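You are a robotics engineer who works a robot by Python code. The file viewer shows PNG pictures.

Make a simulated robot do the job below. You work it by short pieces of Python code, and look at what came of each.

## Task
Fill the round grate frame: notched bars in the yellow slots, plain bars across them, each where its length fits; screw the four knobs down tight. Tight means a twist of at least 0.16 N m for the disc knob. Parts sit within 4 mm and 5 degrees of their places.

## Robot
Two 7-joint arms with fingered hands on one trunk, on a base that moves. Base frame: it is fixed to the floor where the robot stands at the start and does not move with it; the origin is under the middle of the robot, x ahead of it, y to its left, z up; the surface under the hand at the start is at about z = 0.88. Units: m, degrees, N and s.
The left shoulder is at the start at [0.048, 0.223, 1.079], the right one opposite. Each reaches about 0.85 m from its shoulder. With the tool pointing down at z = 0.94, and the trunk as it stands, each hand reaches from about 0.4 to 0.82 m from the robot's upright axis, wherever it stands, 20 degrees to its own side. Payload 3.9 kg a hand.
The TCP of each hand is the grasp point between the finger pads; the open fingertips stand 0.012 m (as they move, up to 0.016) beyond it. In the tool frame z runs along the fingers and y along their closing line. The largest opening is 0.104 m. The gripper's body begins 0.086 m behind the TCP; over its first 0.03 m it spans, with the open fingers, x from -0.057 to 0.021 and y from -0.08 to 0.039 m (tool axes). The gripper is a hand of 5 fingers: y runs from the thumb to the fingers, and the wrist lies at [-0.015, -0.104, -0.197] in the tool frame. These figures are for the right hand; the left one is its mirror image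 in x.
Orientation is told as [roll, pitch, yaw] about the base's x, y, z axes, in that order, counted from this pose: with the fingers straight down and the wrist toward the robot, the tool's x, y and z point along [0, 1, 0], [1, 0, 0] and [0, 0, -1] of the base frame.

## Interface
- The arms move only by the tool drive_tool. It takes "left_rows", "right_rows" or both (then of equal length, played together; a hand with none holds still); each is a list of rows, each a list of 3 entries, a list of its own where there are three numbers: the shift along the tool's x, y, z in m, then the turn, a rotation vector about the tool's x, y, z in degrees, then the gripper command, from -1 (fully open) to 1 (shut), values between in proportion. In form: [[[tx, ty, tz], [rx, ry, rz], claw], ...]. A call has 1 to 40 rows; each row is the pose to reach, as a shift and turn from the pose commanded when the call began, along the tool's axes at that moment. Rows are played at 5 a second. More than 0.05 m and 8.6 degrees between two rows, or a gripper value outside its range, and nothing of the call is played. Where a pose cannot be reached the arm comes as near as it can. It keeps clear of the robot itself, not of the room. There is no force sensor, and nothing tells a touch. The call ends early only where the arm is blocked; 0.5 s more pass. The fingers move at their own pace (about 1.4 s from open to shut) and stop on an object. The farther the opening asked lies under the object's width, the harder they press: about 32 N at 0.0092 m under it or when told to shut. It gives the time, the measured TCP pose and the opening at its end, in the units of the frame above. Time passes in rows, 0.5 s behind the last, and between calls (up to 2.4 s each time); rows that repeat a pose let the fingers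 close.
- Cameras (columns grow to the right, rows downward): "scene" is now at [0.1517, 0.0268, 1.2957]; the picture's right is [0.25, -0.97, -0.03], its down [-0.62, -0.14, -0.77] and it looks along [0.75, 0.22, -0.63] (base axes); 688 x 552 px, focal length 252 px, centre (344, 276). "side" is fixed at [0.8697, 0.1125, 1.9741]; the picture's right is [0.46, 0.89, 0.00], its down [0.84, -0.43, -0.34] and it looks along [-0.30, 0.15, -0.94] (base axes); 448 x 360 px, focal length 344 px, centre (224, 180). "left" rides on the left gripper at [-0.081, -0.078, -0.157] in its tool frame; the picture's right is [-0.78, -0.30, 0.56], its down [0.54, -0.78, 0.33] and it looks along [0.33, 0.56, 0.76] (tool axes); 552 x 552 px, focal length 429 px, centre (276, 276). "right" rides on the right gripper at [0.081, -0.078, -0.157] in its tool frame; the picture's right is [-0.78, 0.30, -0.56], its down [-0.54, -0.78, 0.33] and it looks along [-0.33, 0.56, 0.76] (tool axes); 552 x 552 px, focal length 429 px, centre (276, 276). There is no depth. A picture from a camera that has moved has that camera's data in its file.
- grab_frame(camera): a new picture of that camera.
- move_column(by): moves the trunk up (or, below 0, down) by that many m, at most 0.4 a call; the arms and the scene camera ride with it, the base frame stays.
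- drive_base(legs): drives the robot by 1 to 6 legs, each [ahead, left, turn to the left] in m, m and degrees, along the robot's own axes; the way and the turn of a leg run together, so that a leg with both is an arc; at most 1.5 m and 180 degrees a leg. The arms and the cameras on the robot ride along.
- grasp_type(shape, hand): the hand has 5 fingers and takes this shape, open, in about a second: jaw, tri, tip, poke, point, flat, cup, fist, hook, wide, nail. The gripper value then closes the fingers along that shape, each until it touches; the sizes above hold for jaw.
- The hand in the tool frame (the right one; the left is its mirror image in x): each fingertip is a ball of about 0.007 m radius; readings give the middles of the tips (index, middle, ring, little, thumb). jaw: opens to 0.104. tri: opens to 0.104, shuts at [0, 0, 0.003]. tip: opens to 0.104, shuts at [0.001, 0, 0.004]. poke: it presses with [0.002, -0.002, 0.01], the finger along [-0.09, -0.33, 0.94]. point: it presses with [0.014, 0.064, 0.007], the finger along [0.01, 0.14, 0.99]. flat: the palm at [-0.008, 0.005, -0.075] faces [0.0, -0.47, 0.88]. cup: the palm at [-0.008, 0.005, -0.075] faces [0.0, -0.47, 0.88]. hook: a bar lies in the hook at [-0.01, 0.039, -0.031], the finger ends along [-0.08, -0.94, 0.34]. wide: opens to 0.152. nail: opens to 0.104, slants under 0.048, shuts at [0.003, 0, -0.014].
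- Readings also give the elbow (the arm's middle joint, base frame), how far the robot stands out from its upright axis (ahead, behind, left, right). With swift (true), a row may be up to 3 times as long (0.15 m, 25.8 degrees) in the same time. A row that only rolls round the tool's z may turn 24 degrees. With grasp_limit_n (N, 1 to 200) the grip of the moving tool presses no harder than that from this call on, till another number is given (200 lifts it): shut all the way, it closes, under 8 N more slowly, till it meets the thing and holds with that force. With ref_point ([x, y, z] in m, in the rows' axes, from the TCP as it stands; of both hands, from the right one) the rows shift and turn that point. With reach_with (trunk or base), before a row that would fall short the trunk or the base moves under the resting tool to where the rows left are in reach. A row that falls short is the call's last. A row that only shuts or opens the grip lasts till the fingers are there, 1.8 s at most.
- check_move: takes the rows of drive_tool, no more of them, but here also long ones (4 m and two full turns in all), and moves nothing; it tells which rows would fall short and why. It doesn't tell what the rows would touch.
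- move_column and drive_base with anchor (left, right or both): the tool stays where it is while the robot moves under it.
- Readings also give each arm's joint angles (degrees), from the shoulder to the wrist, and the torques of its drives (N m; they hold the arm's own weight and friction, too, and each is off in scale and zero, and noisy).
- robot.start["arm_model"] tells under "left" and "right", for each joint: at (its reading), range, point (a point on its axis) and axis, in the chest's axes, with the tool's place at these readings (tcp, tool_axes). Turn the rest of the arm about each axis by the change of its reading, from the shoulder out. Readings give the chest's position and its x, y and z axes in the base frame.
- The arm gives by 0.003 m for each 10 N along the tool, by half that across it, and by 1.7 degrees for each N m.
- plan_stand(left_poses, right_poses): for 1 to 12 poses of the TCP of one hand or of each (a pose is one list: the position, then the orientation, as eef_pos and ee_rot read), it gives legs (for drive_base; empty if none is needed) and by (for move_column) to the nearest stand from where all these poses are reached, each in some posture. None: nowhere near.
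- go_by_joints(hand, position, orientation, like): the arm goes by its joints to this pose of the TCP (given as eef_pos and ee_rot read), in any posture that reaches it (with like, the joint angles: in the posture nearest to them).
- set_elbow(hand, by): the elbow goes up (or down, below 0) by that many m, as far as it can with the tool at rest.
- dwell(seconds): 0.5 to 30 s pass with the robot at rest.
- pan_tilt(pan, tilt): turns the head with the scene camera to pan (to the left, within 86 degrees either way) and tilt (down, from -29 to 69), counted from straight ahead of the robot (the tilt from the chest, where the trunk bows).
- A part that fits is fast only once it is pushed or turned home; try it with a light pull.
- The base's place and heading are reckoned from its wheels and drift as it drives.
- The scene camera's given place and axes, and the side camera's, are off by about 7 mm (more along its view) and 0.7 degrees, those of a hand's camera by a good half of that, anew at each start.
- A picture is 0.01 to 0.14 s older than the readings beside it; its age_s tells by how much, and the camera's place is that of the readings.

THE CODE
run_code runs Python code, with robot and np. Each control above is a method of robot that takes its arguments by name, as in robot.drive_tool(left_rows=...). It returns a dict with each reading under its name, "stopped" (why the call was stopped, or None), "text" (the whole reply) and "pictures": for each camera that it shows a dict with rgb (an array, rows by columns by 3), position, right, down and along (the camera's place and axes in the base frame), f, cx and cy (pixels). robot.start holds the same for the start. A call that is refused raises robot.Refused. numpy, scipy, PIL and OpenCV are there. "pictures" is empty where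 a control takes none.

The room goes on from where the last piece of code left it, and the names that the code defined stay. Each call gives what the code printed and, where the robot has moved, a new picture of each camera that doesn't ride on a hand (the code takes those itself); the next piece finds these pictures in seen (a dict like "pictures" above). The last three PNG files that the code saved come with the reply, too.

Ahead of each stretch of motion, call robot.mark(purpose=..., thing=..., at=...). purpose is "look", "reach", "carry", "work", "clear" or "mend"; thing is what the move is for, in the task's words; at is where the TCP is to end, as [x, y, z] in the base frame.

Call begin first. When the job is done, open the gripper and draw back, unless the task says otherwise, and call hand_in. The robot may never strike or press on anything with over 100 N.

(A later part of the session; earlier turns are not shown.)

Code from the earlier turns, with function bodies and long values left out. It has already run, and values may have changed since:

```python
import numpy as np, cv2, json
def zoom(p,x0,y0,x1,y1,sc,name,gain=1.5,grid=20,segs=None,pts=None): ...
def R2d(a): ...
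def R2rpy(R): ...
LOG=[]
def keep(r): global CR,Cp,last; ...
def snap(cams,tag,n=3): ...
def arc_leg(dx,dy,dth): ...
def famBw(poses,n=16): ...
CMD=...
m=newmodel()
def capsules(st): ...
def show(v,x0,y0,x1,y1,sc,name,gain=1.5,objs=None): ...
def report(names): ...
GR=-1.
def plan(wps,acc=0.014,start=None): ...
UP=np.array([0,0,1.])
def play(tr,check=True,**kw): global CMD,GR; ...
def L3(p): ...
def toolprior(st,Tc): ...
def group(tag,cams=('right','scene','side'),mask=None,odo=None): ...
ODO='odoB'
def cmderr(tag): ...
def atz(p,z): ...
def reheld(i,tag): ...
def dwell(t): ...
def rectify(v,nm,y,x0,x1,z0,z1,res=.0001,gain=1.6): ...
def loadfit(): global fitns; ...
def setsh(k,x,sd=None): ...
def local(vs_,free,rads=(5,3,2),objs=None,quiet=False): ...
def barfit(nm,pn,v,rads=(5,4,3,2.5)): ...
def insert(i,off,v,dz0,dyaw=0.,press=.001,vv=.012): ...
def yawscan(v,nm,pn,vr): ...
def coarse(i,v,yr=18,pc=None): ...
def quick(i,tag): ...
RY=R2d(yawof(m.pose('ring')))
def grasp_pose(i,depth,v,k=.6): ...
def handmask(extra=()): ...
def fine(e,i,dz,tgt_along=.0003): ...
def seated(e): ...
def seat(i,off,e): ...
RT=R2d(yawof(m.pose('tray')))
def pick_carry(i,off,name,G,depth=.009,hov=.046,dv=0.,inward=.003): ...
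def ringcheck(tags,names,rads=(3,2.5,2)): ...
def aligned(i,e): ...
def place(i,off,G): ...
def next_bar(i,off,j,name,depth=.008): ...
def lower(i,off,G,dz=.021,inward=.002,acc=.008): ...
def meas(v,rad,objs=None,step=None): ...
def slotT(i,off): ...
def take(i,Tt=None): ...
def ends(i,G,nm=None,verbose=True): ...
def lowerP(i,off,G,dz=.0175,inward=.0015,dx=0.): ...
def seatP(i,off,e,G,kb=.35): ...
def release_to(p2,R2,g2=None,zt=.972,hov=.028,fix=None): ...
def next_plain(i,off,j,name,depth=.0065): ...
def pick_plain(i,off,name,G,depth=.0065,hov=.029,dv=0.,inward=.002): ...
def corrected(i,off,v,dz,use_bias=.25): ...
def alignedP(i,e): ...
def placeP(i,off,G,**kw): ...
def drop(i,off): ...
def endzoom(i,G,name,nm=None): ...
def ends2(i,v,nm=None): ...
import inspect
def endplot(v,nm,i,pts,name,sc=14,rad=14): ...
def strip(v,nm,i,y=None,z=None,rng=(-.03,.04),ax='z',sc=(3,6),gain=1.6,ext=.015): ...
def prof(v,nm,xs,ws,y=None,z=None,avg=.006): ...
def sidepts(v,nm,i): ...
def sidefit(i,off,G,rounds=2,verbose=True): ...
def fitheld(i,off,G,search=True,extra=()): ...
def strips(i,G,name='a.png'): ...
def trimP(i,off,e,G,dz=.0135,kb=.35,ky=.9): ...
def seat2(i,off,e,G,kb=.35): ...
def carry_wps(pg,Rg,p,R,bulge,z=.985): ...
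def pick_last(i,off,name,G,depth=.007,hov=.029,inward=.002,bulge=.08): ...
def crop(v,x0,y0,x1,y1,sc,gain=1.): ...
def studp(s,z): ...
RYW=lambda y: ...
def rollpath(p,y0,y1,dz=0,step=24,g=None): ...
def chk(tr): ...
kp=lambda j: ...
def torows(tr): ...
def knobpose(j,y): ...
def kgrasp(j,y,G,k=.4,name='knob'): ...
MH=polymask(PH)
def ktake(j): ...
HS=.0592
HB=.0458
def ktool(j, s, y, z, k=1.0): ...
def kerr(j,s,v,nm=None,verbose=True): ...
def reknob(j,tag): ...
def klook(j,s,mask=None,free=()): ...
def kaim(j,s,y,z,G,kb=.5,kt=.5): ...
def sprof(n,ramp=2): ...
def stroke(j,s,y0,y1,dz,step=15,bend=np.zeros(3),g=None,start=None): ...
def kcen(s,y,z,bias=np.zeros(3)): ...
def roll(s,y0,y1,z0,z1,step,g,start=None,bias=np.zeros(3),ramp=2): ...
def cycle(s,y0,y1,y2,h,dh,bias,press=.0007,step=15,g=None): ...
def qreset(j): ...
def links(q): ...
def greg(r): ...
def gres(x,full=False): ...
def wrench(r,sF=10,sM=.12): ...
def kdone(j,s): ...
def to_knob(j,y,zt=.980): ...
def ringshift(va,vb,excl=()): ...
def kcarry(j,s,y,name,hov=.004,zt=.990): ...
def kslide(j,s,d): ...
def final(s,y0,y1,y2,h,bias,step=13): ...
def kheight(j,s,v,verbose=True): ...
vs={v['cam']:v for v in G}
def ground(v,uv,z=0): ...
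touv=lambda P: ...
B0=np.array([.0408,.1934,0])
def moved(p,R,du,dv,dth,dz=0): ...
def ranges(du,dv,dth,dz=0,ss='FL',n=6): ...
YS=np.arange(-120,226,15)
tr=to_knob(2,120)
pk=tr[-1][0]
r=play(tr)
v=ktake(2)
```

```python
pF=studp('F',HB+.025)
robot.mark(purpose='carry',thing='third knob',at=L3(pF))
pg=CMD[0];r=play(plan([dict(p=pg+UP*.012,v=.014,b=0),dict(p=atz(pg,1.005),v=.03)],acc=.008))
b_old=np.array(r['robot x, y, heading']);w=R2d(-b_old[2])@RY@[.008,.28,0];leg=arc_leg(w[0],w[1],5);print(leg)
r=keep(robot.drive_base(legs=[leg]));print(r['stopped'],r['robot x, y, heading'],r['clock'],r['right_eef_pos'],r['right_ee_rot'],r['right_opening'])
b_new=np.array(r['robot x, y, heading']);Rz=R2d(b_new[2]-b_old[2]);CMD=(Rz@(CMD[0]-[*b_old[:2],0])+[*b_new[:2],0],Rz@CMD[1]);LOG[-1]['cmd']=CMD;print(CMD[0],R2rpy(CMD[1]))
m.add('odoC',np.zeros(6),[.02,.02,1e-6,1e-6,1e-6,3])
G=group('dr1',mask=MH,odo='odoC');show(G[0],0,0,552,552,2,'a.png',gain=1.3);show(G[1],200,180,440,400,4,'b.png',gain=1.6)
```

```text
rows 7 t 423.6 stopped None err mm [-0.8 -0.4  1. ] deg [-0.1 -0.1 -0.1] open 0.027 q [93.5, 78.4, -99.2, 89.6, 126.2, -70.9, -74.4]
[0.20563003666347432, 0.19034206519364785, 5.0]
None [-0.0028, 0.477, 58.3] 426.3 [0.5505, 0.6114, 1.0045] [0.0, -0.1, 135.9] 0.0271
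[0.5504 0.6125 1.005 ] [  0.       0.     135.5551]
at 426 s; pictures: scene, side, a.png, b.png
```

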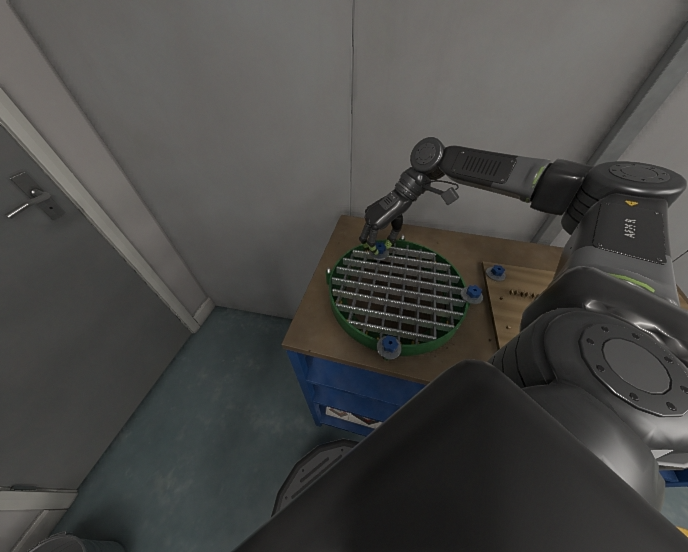

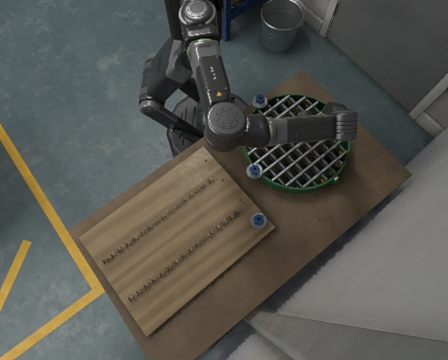

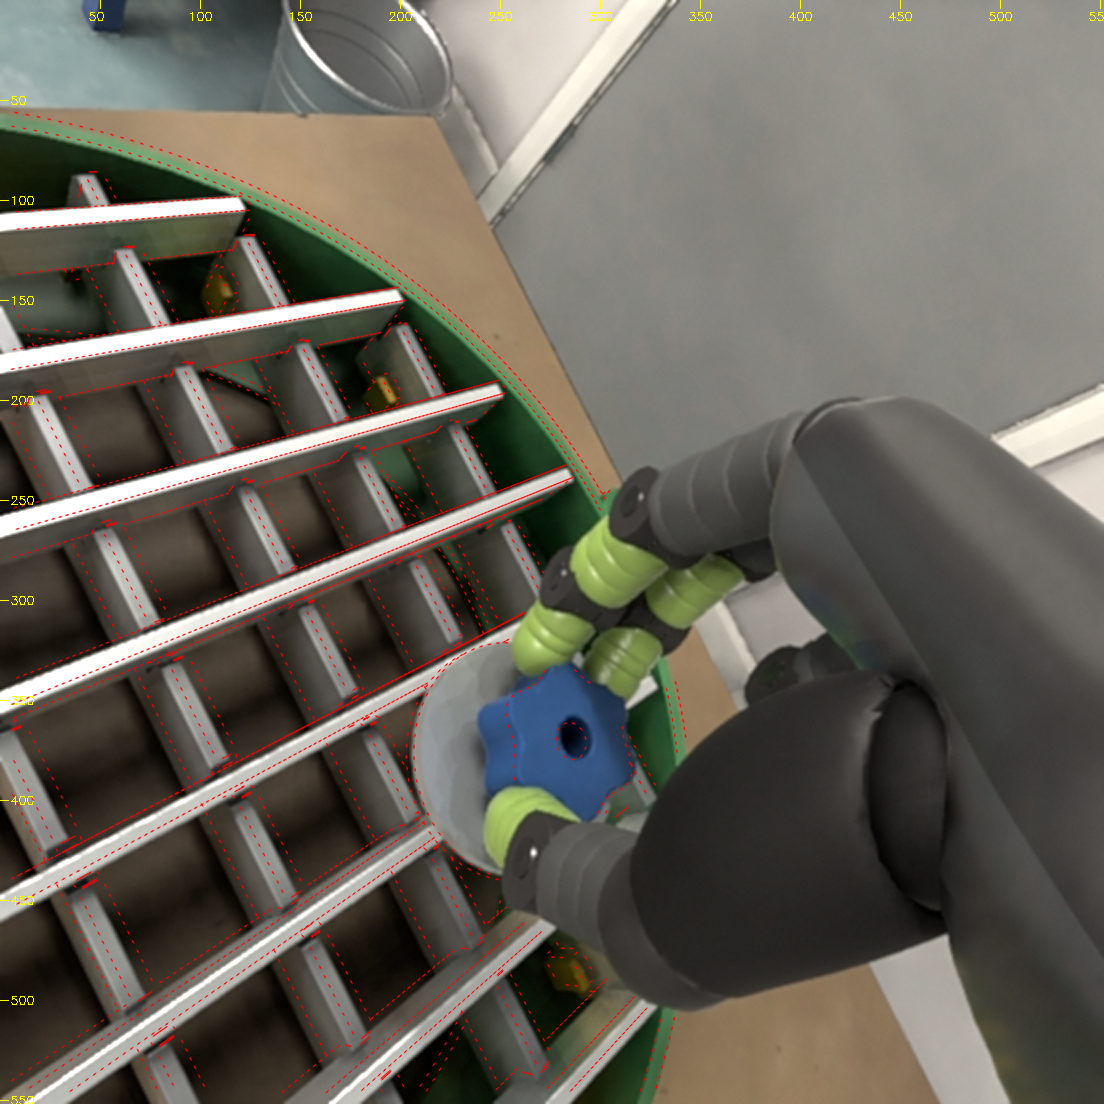

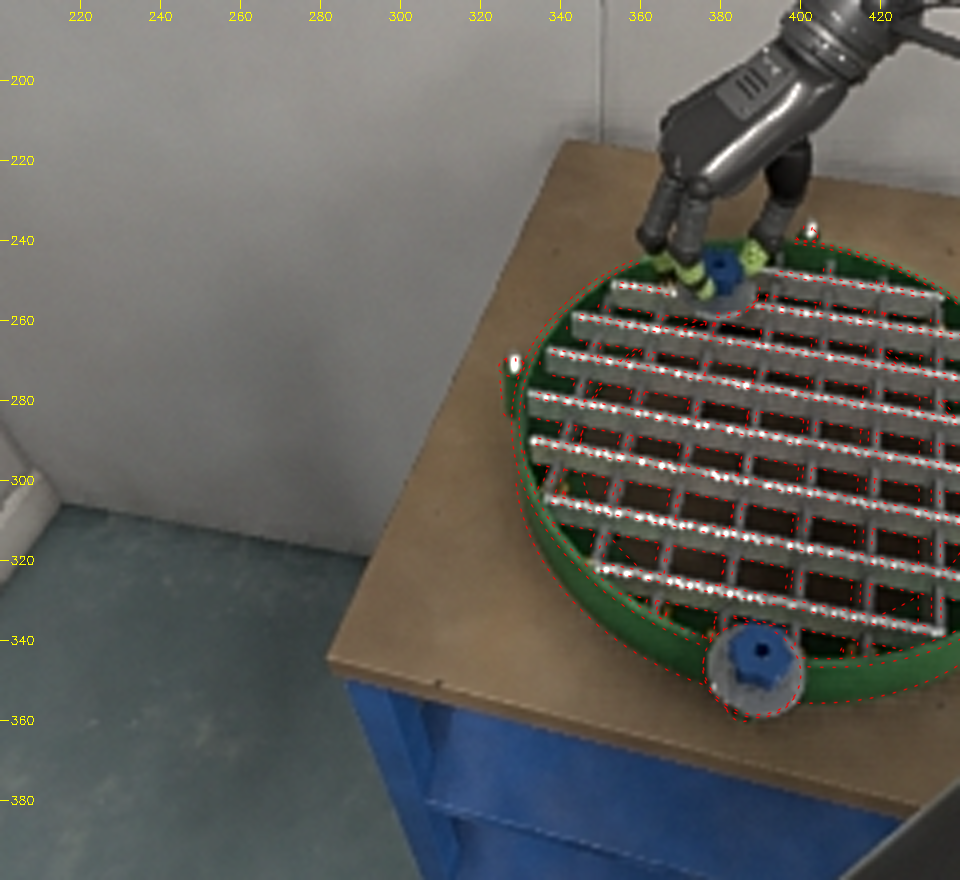

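```python
local(G[1:2],['odoC'],rads=(5,3));print(m.val['odoC']*[1e3,1e3,1e3,1,1,1])
local(G,['odoC','q2'],rads=(4,3,2));print(m.val['odoC']*[1e3,1e3,1e3,1,1,1],m.err['odoC']*[1e3,1e3,1e3,1,1,1])
D=np.linalg.inv(T6(m.val['odoC']))
for n in('ring','tray'):
    assert m.obj[n][1]=='world';m.val[n][:]=toe(D@T6(m.val[n]));m.mu[n][:]=m.val[n]
Ts_=G[2]['T'];m.val['m_side'][:]=toe(np.linalg.inv(Ts_)@D@Ts_@T6(m.val['m_side']));m.mu['m_side'][:]=m.val['m_side']
m.val['odoC'][:]=0
for v in G:v['odo']='odoB'
RY=D[:3,:3]@RY;RT=D[:3,:3]@RT;TY=np.degrees(np.arctan2(RY[1,0],RY[0,0]));B0=np.array([*b_new[:2],0])
local(G,['q2'],rads=(3,2));report(['q2','ring','tray']);cmderr('dr1');show(G[0],0,0,552,552,2,'a.png',gain=1.3)
c=m.pose('ring')[:3,3];print('wall foot',touv(ground(G[1],[[215.5,306],[250,312],[291,319]])),'table',touv(ground(G[1],[[341.5,215],[282,344.5]],.8825)))
p,R=ktool(2,'F',135,HS+.004,.5)
tr=plan([dict(p=atz(p,.99),R=R,b=.02),dict(p=p,v=.012)],acc=.007)
for y1,y0 in((135,-105),(120,-105),(135,-90),(120,-120)):
    ps,Rs_=kcen('F',y1,HB+.004);print(y1,y0,chk([(atz(ps,.99),Rs_,GR),(ps,Rs_,GR)]+roll('F',y1,y0,HB+.004,HB+.003,22,GR,ramp=0)+roll('F',y0,y1,HB+.003,HB+.003,22,GR,ramp=0)))
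```

```text
[('scene', 1246, 0.15)]
[0.4228 3.1282 0.     0.     0.     0.021 ]
[('right', 1866, 0.26), ('scene', 1224, 0.15), ('side', 579, 0.24)]
[-2.6265  3.0233  0.      0.      0.     -0.1055] [0.8027 0.7294 0.001  0.     0.     0.0651]
[('right', 2009, 0.27), ('scene', 1220, 0.15), ('side', 582, 0.24)]
q2 [  1.76   0.79 -19.6   -0.92  -1.24 -29.87] +- [0.21 0.26 0.41 0.86 0.57 1.66]
ring [517.63 547.32 882.49  -0.02   0.02  10.54] +- 
tray [606.19  36.09 894.42  -0.01  -0.05  10.86] +- 
dr1 fit-cmd mm [-0.7 -0.9 -0.8] deg [0.34 0.1  0.37] | eef [ 0.1 -1.1 -0.5] cam [-0.6 -0.9  2.2]
wall foot [[0.329 1.141]
 [0.337 0.883]
 [0.347 0.591]] table [[ 0.331  0.23 ]
 [-0.212  0.246]]
135 -105 every row is in reach
120 -105 every row is in reach
135 -90 every row is in reach
120 -120 every row is in reach
at 426 s; pictures: scene, side, a.png
```

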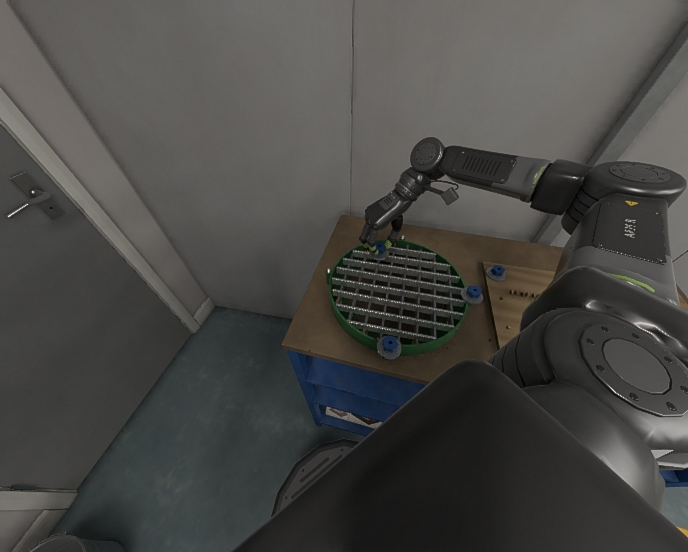

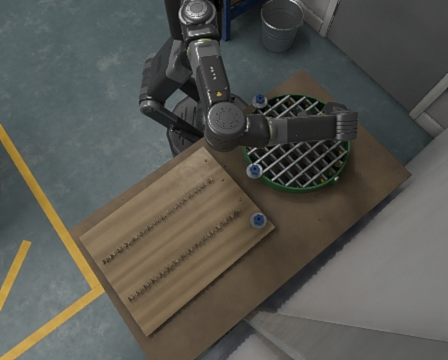

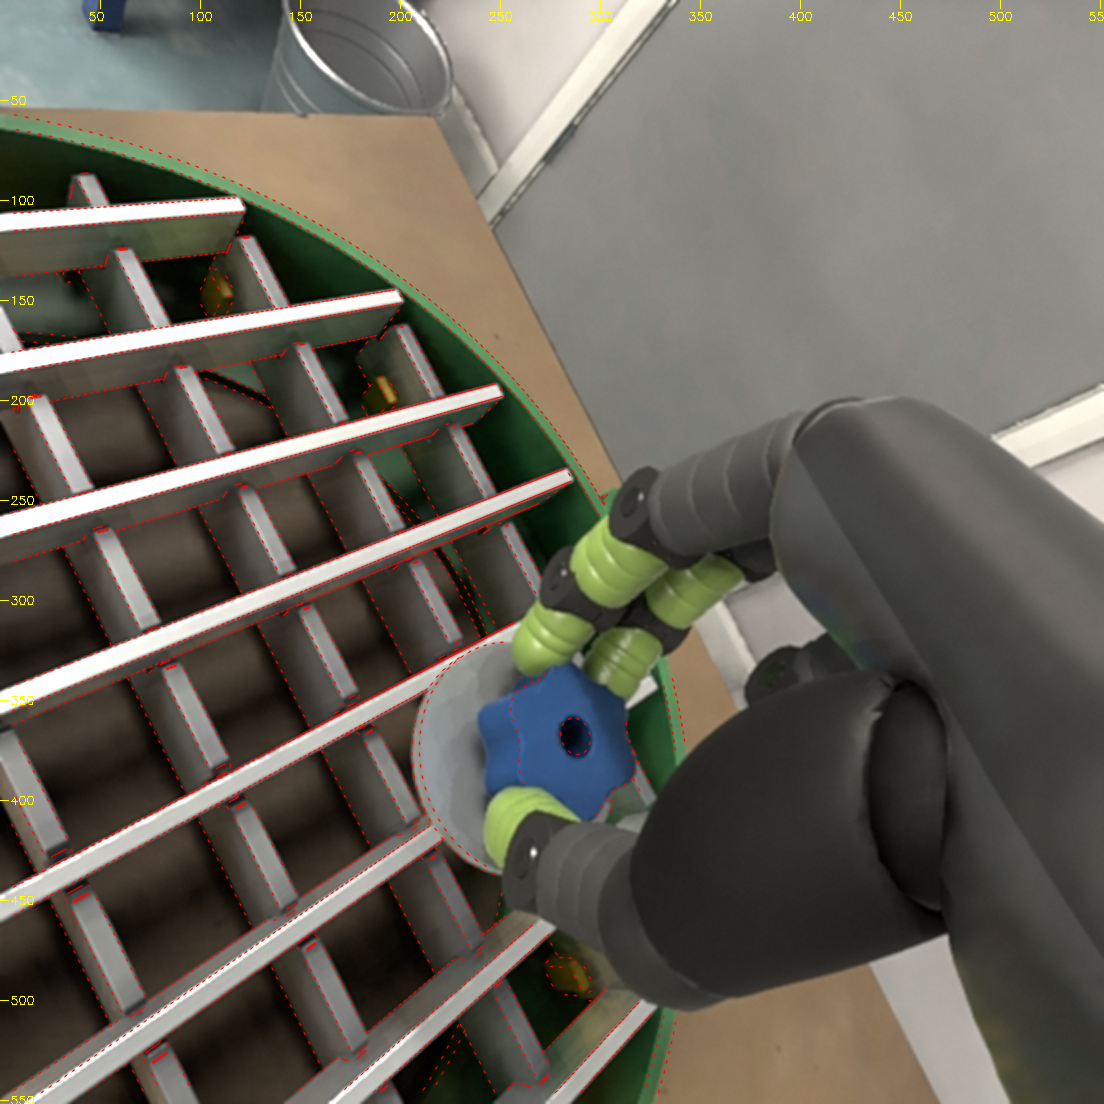

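```python
p,R=ktool(2,'F',135,HS+.0045,.5)
tr=plan([dict(p=atz(p,.99),R=R,b=.02),dict(p=p,v=.012)],acc=.007)
robot.mark(purpose='carry',thing='third knob',at=L3(p-UP*.0135));r=play(tr)
G,d,ax=klook(2,'F');show(G[0],0,100,552,552,2,'a.png',gain=1.3);print(r['right_elbow'],wrench(r)[0].round(2))
```

```text
rows 11 t 429.6 stopped None err mm [-0.2 -1.1  0.7] deg [-0.3  0.1  0.2] open 0.0264 q [82.5, 51.9, -94.3, 19.2, 130.4, -101.8, -119.4]
[('right', 1714, 0.25), ('scene', 1198, 0.15), ('side', 532, 0.23)]
q2 [  2.77   1.04 -20.09   0.69  -2.86 -30.53] +- [0.16 0.21 0.35 0.67 0.45 1.38]
k2n19 fit-cmd mm [-0.  -0.2  1.3] deg [-0.22 -0.01  0.36] | eef [-0.2 -1.1  0.7] cam [-0.3 -0.5  0.9]
knob 2 foot vs boss F: u 0.5 v 0.7 up 18.7 mm; tilt u -1.8 v -1.5; yaw 14.8
torques [13.87, 3.61, 4.43, -0.43, 0.55, -0.53, 0.08]
[0.5181, 0.4235, 1.203] [-0.31  0.05 -1.55  0.03 -0.   -0.08]
at 430 s; pictures: scene, side, a.png
```

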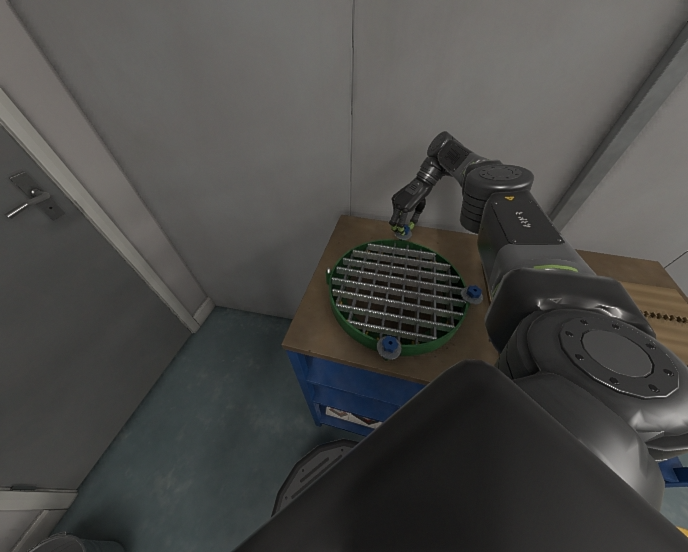

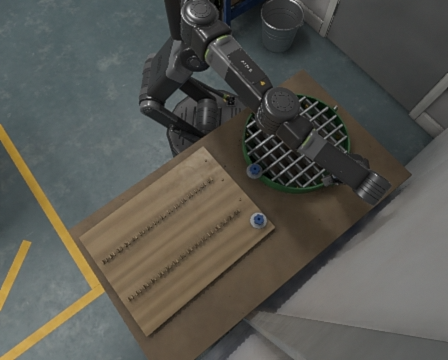

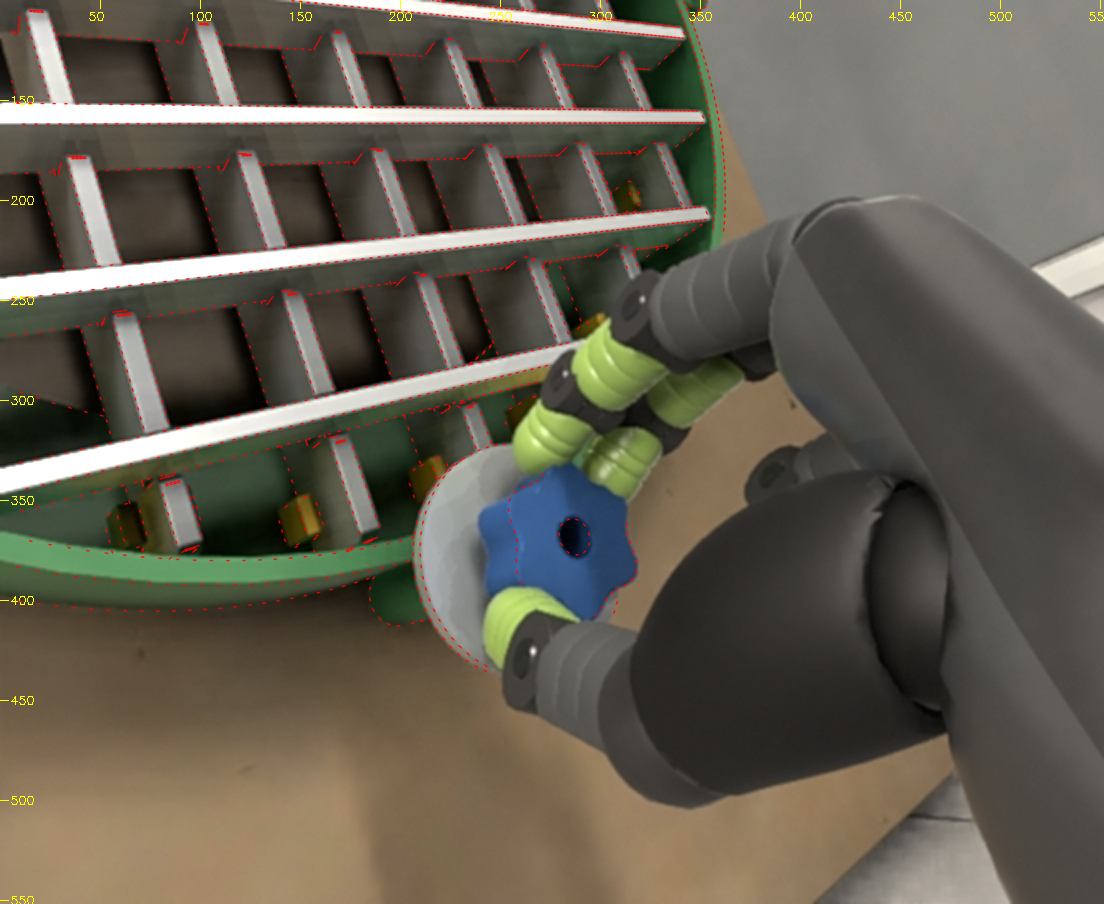

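```python
show(G[0],170,270,350,450,6,'b.png',gain=1.3)
p,R=kaim(2,'F',135,HS-.0005,G,kb=.6)
r=play(plan([dict(p=p+UP*.003,R=R,v=.004,b=.001),dict(p=p,v=.003)],acc=.004))
G,d,ax=klook(2,'F');print(wrench(r)[0].round(2));show(G[0],170,270,350,450,6,'c.png',gain=1.3)
```

```text
rows 3 t 430.6 stopped None err mm [-0.4 -0.9 -0.8] deg [0.  0.1 0.2] open 0.0264 q [81.7, 50.3, -94.2, 16.2, 130.2, -102.7, -120.4]
[('right', 1726, 0.24), ('scene', 1180, 0.15), ('side', 538, 0.24)]
q2 [  2.85   1.06 -20.23   0.68  -2.83 -30.4 ] +- [0.16 0.21 0.36 0.72 0.47 1.4 ]
k2n20 fit-cmd mm [-0.4 -0.6  0.8] deg [ 0.19 -0.09  0.33] | eef [-0.4 -0.9 -0.8] cam [-0.2 -0.5  1.3]
knob 2 foot vs boss F: u -0.4 v -0.3 up 12.8 mm; tilt u -1.4 v -0.9; yaw 14.9
torques [13.7, 3.02, 4.19, -0.69, 0.5, -0.63, 0.01]
[-0.45  0.03 -2.12  0.04  0.01  0.  ]
at 431 s; pictures: scene, side, b.png, c.png
```

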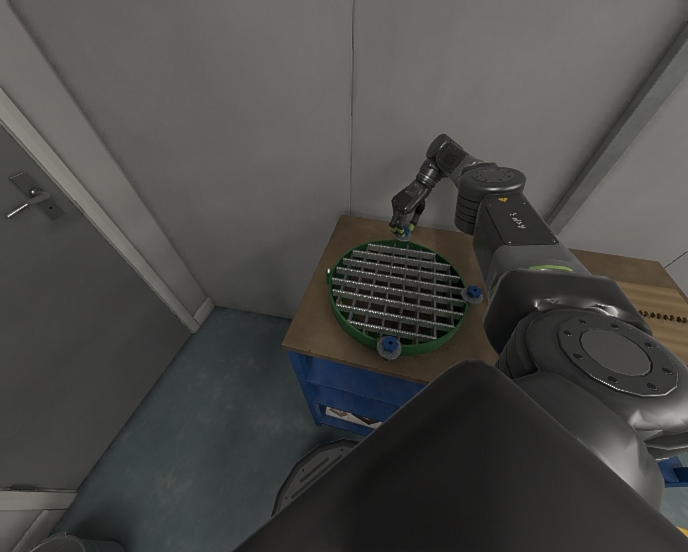

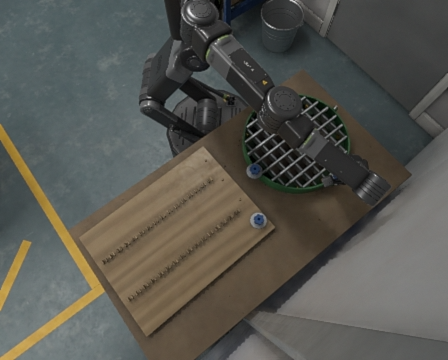

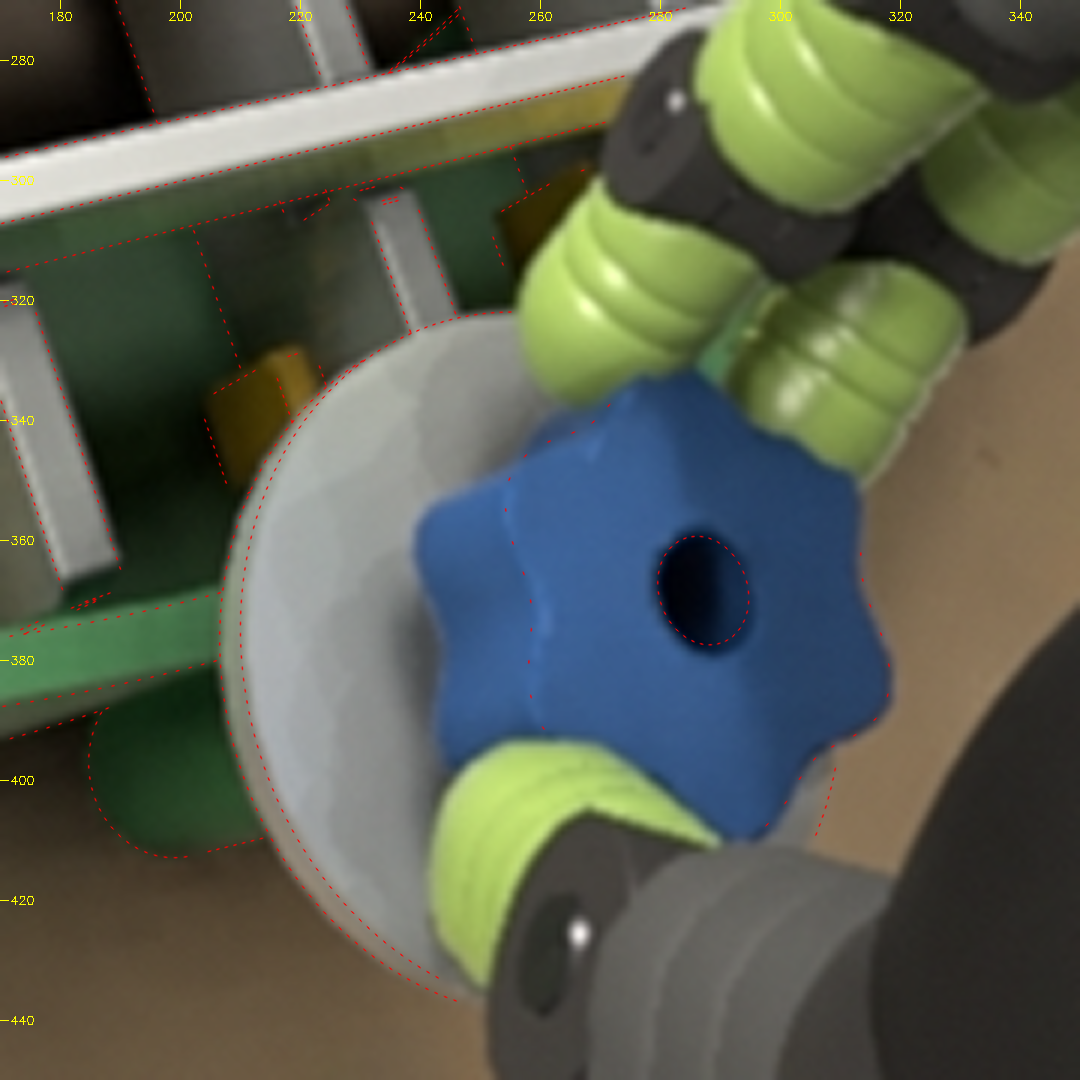

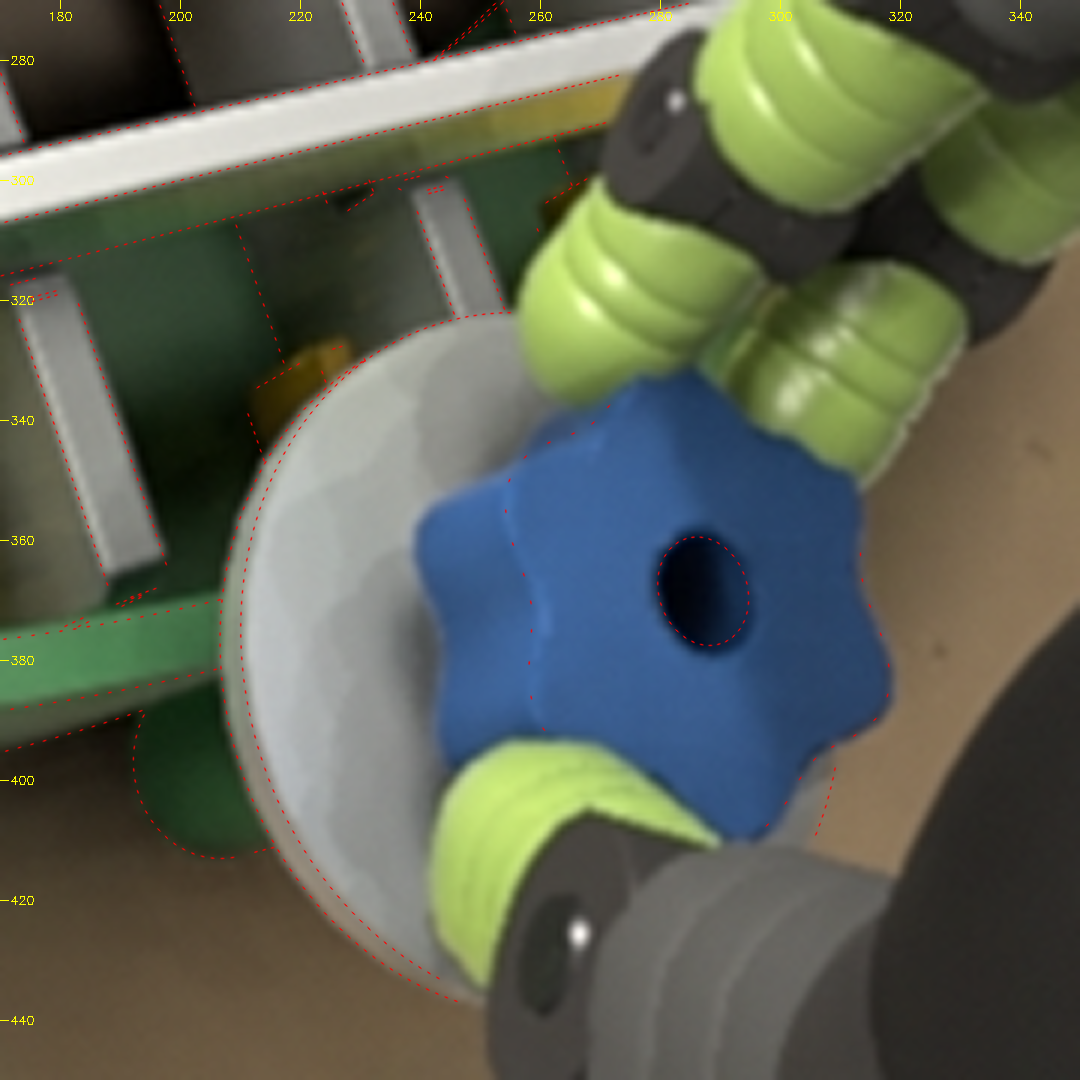

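```python
G,d,ax=kslide(2,'F',d)
assert d[2]<.006 and np.hypot(*d[:2])<.0015
kT=.6
tr=stroke(2,'F',135,-105,-.0010,bend=np.array([.0005,.0005,0]));print(len(tr),chk(tr))
robot.mark(purpose='work',thing='third knob',at=L3(tr[-1][0]));r=play(tr)
G,d,ax=klook(2,'F');h,lag=kheight(2,'F',G[0]);print(wrench(r)[0].round(2));show(G[0],0,100,552,552,2,'c.png',gain=1.3);print(r['right_elbow'],r["right joints allow a turn about the tool's z of"])
```

```text
rows 3 t 431.5 stopped None err mm [-0.3 -2.1  1.7] deg [0.1 0.  0.2] open 0.0266 q [80.0, 44.6, -97.7, 4.6, 133.4, -105.5, -125.8]
[('right', 1686, 0.25), ('scene', 1101, 0.15), ('side', 573, 0.24)]
q2 [  2.72   0.76 -19.96   0.33  -2.29 -30.72] +- [0.15 0.21 0.34 0.69 0.45 1.37]
k2n21 fit-cmd mm [-0.7 -0.6  2. ] deg [ 0.26 -0.11  0.31] | eef [-0.3 -2.1  1.7] cam [-0.9  0.1  2.2]
knob 2 foot vs boss F: u -0.3 v -0.3 up 5.0 mm; tilt u -1.0 v -0.4; yaw 14.6
torques [13.51, 1.69, 3.18, -0.82, 0.56, -0.72, 0.0]
k2n21: height 4.50 mm, knob yaw 16.8, hand yaw 135.3, knob-hand 1.5 (score 69)
[-1.64  1.   -3.88  0.04  0.01  0.01]
18 every row is in reach
rows 18 t 435.6 stopped None err mm [0.4 0.  3.1] deg [-0.5  0.1 -0. ] open 0.0264 q [84.0, 46.6, -97.1, 45.1, 75.5, -111.3, 149.5]
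[('right', 374, 0.29), ('scene', 1138, 0.15), ('side', 654, 0.26)]
q2 [  2.31   0.29 -20.01   0.53  -1.52 -27.58] +- [0.19 0.22 0.35 0.61 0.45 1.34]
k2n22 fit-cmd mm [-0.3 -0.9  2.6] deg [-0.37  0.06  0.1 ] | eef [0.4 0.  3.1] cam [-1.4 -0.5  3.1]
knob 2 foot vs boss F: u 0.6 v -0.2 up 4.6 mm; tilt u 0.5 v 0.6; yaw 17.5
torques [12.93, 3.28, 4.76, -0.45, 0.12, -1.79, -0.06]
k2n22: height 4.11 mm, knob yaw 17.6, hand yaw -104.9, knob-hand 2.5 (score 48)
[-4.91 -3.41 -3.67  0.03  0.02 -0.09]
[0.5127, 0.4539, 1.2074] [20.0, -240.0]
at 436 s; pictures: scene, side, c.png
```

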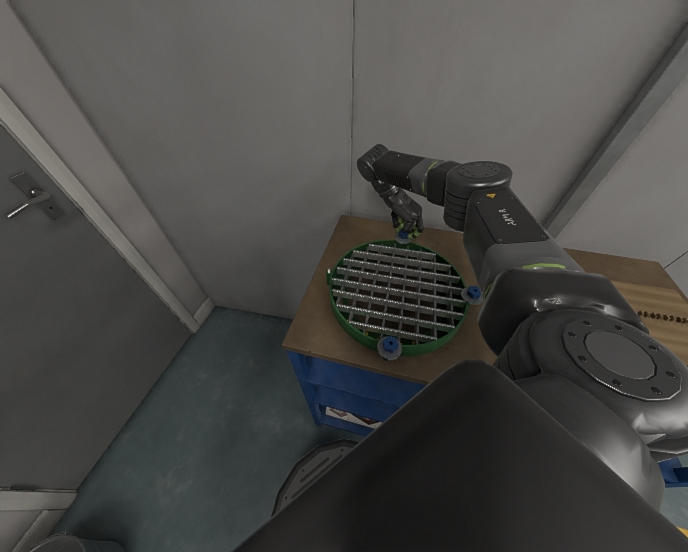

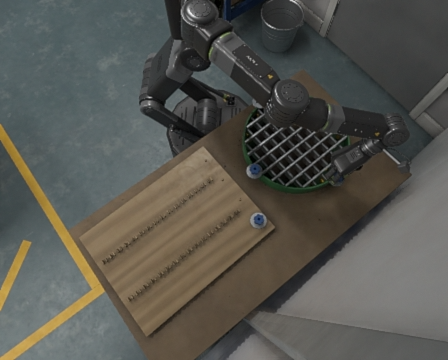

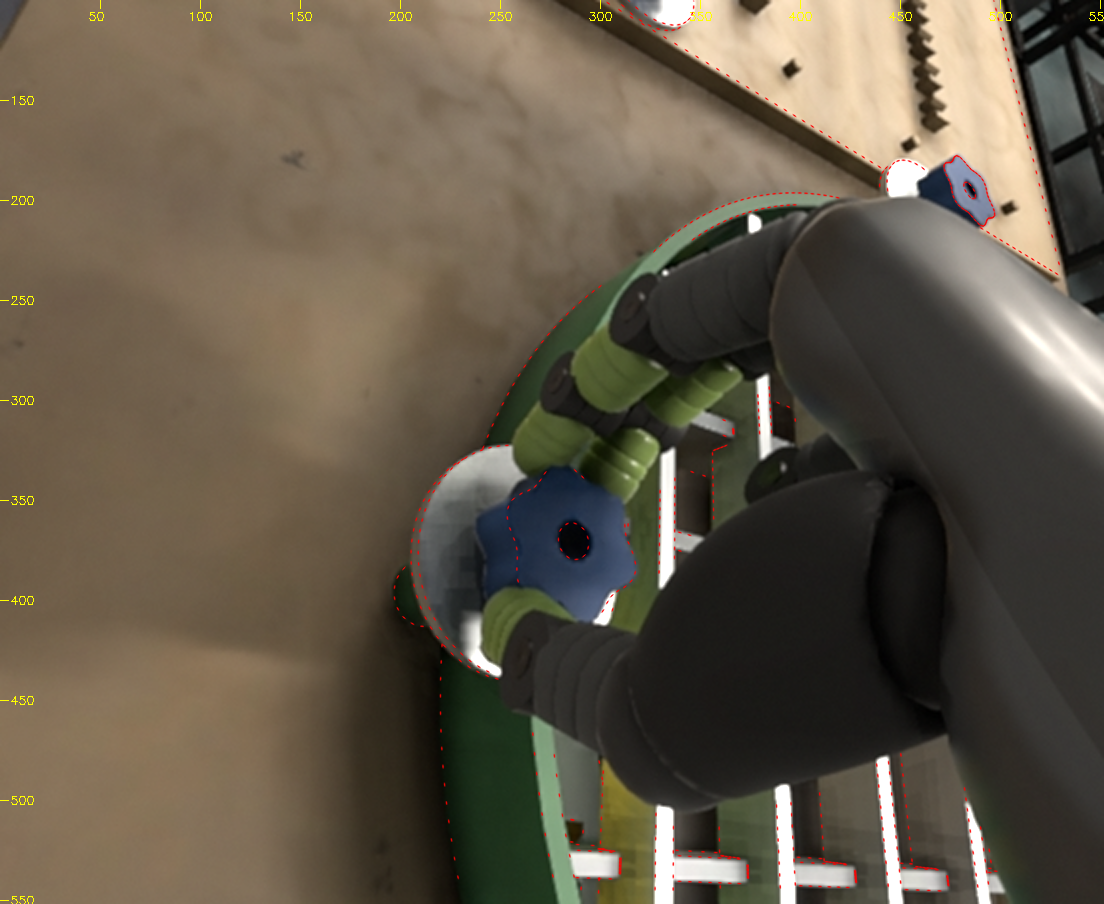

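```python
BF=np.array([.0004,.0007,-.0013]);h=.0034
def qsearch(j,s):
    qreset(j);m.sd[f'q{j}'][5]=20;y=m.val['tmpk'][5]
    return y
tr=cycle('F',-105,120,-105,h,.0008,BF,press=.0003);print(len(tr));r=play(tr)
qreset(2);m.sd['q2'][5]=20;m.val['q2'][5]=m.mu['q2'][5]=-15
G,d,ax=klook(2,'F');hm,lag=kheight(2,'F',G[0]);print(wrench(r)[0].round(2),[r['right_fingertips'][k] for k in(0,1,4)]);show(G[0],170,270,350,450,6,'c.png',gain=1.5)
```

```text
31
rows 31 t 444.8 stopped None err mm [-0.7 -0.3  1.6] deg [-0.3  0.1  0.2] open 0.0262 q [83.6, 47.1, -96.2, 45.7, 76.2, -111.2, 149.2]
[('right', 435, 0.29), ('scene', 1149, 0.16), ('side', 633, 0.25)]
q2 [ -2.12   0.37 -20.07   0.98   0.14 -10.09] +- [0.16 0.16 0.31 0.51 0.46 1.17]
k2n23 fit-cmd mm [-0.7 -0.9  1.9] deg [-0.09 -0.    0.21] | eef [-0.7 -0.3  1.6] cam [-0.5 -1.2  1.8]
knob 2 foot vs boss F: u 0.6 v -0.2 up 3.7 mm; tilt u 0.3 v 1.0; yaw 35.1
torques [13.7, 2.05, 5.2, -0.05, -0.31, -1.0, -0.01]
k2n23: height 3.23 mm, knob yaw 34.9, hand yaw -104.8, knob-hand 19.7 (score 56)
[-1.76 -0.85 -3.4  -0.04 -0.07  0.02] [[0.009, 0.0193, 0.004], [-0.0086, 0.0187, 0.0027], [-0.0003, -0.0201, 0.0015]]
at 445 s; pictures: scene, side, c.png
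```

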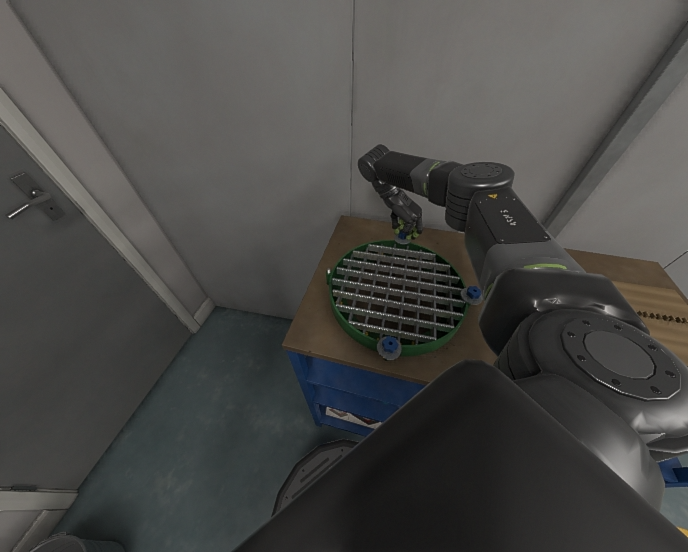

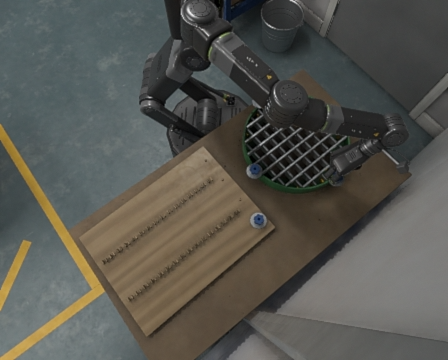

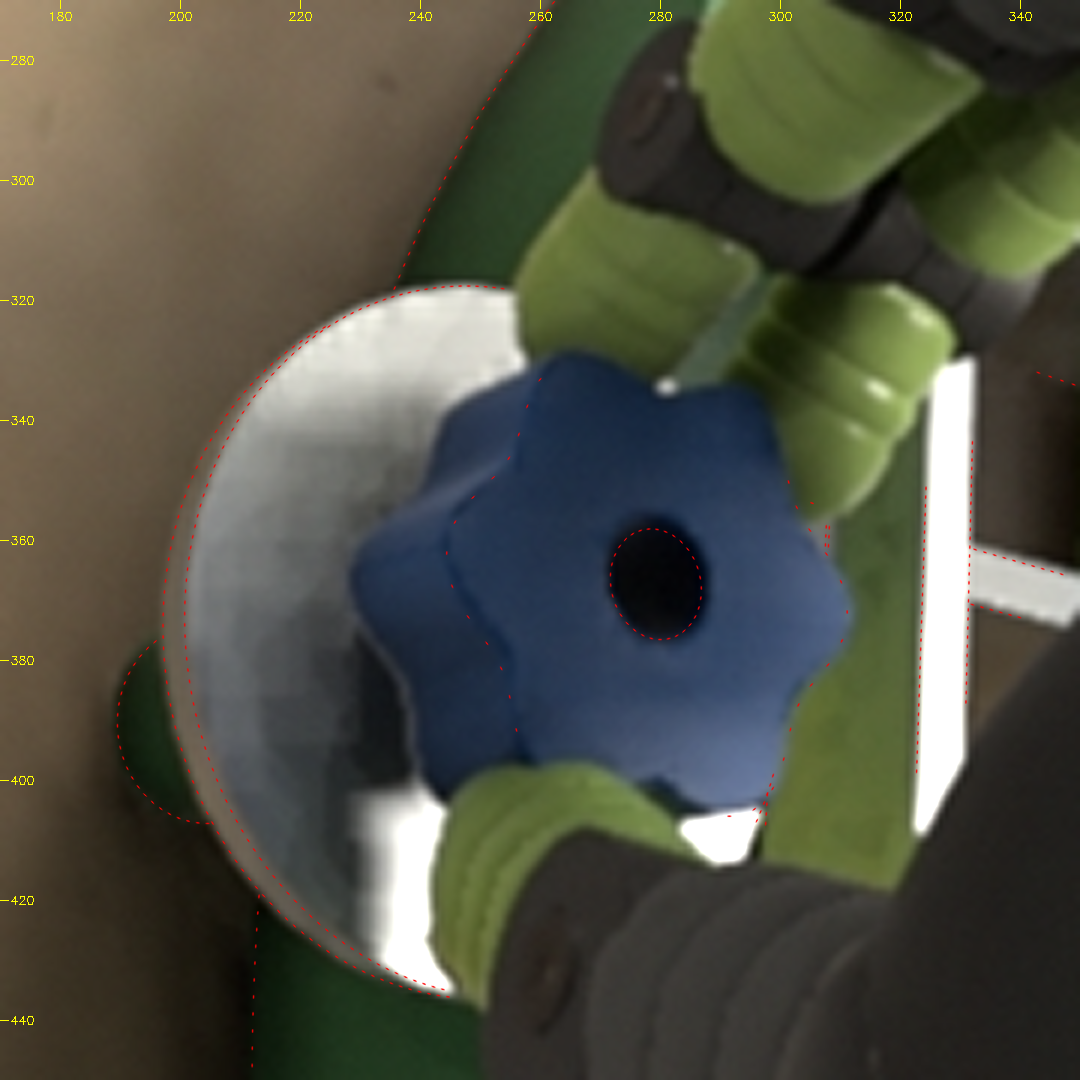

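```python
def qset(j,lag):
    qreset(j);m.sd[f'q{j}'][5]=20;m.val[f'q{j}'][5]=m.mu[f'q{j}'][5]=-30+lag
h=.0027
for n in range(2):
    tr=cycle('F',-105,120,-105,h,.0008,BF,press=.0002);r=play(tr);h0=hm
    qset(2,lag+17);G,d,ax=klook(2,'F');hm,lag=kheight(2,'F',G[0]);print(wrench(r)[0].round(2));h-=.00078
    if not .0004<h0-hm<.0012:print('look');break
```

```text
rows 31 t 453.9 stopped None err mm [-1.2 -1.1  1.6] deg [-0.2  0.2  0.1] open 0.0255 q [82.8, 47.2, -93.8, 45.7, 74.7, -112.2, 149.1]
[('right', 437, 0.29), ('scene', 1133, 0.15), ('side', 628, 0.25)]
q2 [ -2.84   0.48 -19.85   1.02  -0.29   9.48] +- [0.16 0.16 0.3  0.44 0.5  1.21]
k2n24 fit-cmd mm [-1.4 -0.7  1.8] deg [-0.01  0.18  0.09] | eef [-1.2 -1.1  1.6] cam [-2.5 -0.1  1.4]
knob 2 foot vs boss F: u 0.6 v -0.1 up 3.1 mm; tilt u 0.6 v 1.0; yaw 54.6
torques [13.38, 1.2, 5.95, -0.31, -0.05, -0.89, -0.01]
k2n24: height 2.61 mm, knob yaw 54.3, hand yaw -104.9, knob-hand 39.2 (score 60)
[-2.09 -0.13 -4.4  -0.02 -0.01 -0.08]
rows 31 t 463.1 stopped None err mm [-1.  -0.7  1.5] deg [ 0.3 -0.4  0.4] open 0.0263 q [80.0, 47.5, -88.0, 46.3, 70.2, -112.9, 148.9]
[('right', 423, 0.27), ('scene', 1137, 0.16), ('side', 613, 0.25)]
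q2 [ -2.05   0.33 -19.95   0.91  -1.28  27.05] +- [0.16 0.18 0.31 0.43 0.5  1.31]
k2n25 fit-cmd mm [-0.7 -1.   1.9] deg [ 0.32 -0.5   0.51] | eef [-1.  -0.7  1.5] cam [-0.7  1.1  1.8]
knob 2 foot vs boss F: u 0.7 v -0.2 up 2.4 mm; tilt u 0.5 v 0.9; yaw 12.6
torques [14.76, 3.03, 6.39, -0.7, -0.84, -0.12, 0.11]
k2n25: height 1.83 mm, knob yaw 12.0, hand yaw -104.5, knob-hand -3.5 (score 61)
[ 3.03  0.83 -3.14  0.01  0.02 -0.04]
at 463 s; pictures: scene, side
```

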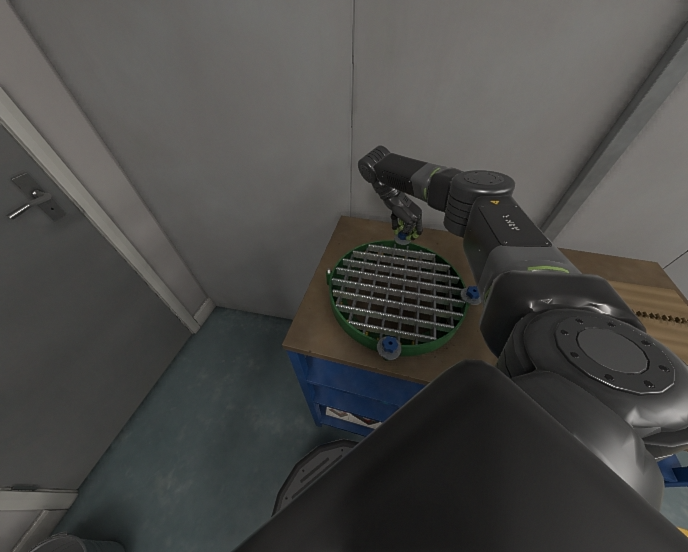

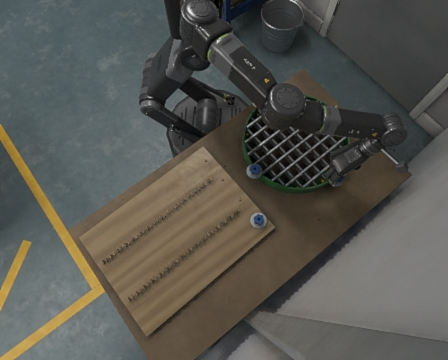

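```python
tr=final('F',-105,120,-80,.0010,BF);print(len(tr));r=play(tr)
qset(2,25);G,d,ax=klook(2,'F');hm,lag=kheight(2,'F',G[0]);print(wrench(r)[0].round(2),[r['right_fingertips'][k] for k in(0,1,4)]);show(G[0],170,270,350,450,6,'c.png',gain=1.5)
```

```text
31
rows 31 t 472.4 stopped None err mm [1.5 0.2 1.7] deg [-0.2  0.2  0.7] open 0.0196 q [82.1, 55.3, -92.6, 65.5, 64.2, -107.0, 135.9]
[('right', 312, 0.14), ('scene', 1236, 0.15), ('side', 527, 0.24)]
q2 [  0.07   0.11 -19.75   0.58  -0.48   3.54] +- [0.18 0.19 0.34 0.56 0.56 1.49]
k2n26 fit-cmd mm [ 1.2 -0.4  1.6] deg [-0.34  0.06  0.76] | eef [1.5 0.2 1.7] cam [1.5 0.1 1. ]
knob 2 foot vs boss F: u 0.2 v 0.2 up 1.2 mm; tilt u 0.4 v 1.0; yaw 14.3
torques [11.59, 2.08, 5.87, -0.23, 0.53, -1.86, 0.01]
k2n26: height 0.78 mm, knob yaw 14.7, hand yaw -79.2, knob-hand 33.9 (score 49)
[-6.2  -3.03 -3.67 -0.03  0.02 -0.34] [[0.0101, 0.0175, 0.003], [-0.0064, 0.0185, 0.0031], [-0.0065, -0.0182, 0.0015]]
at 472 s; pictures: scene, side, c.png
```

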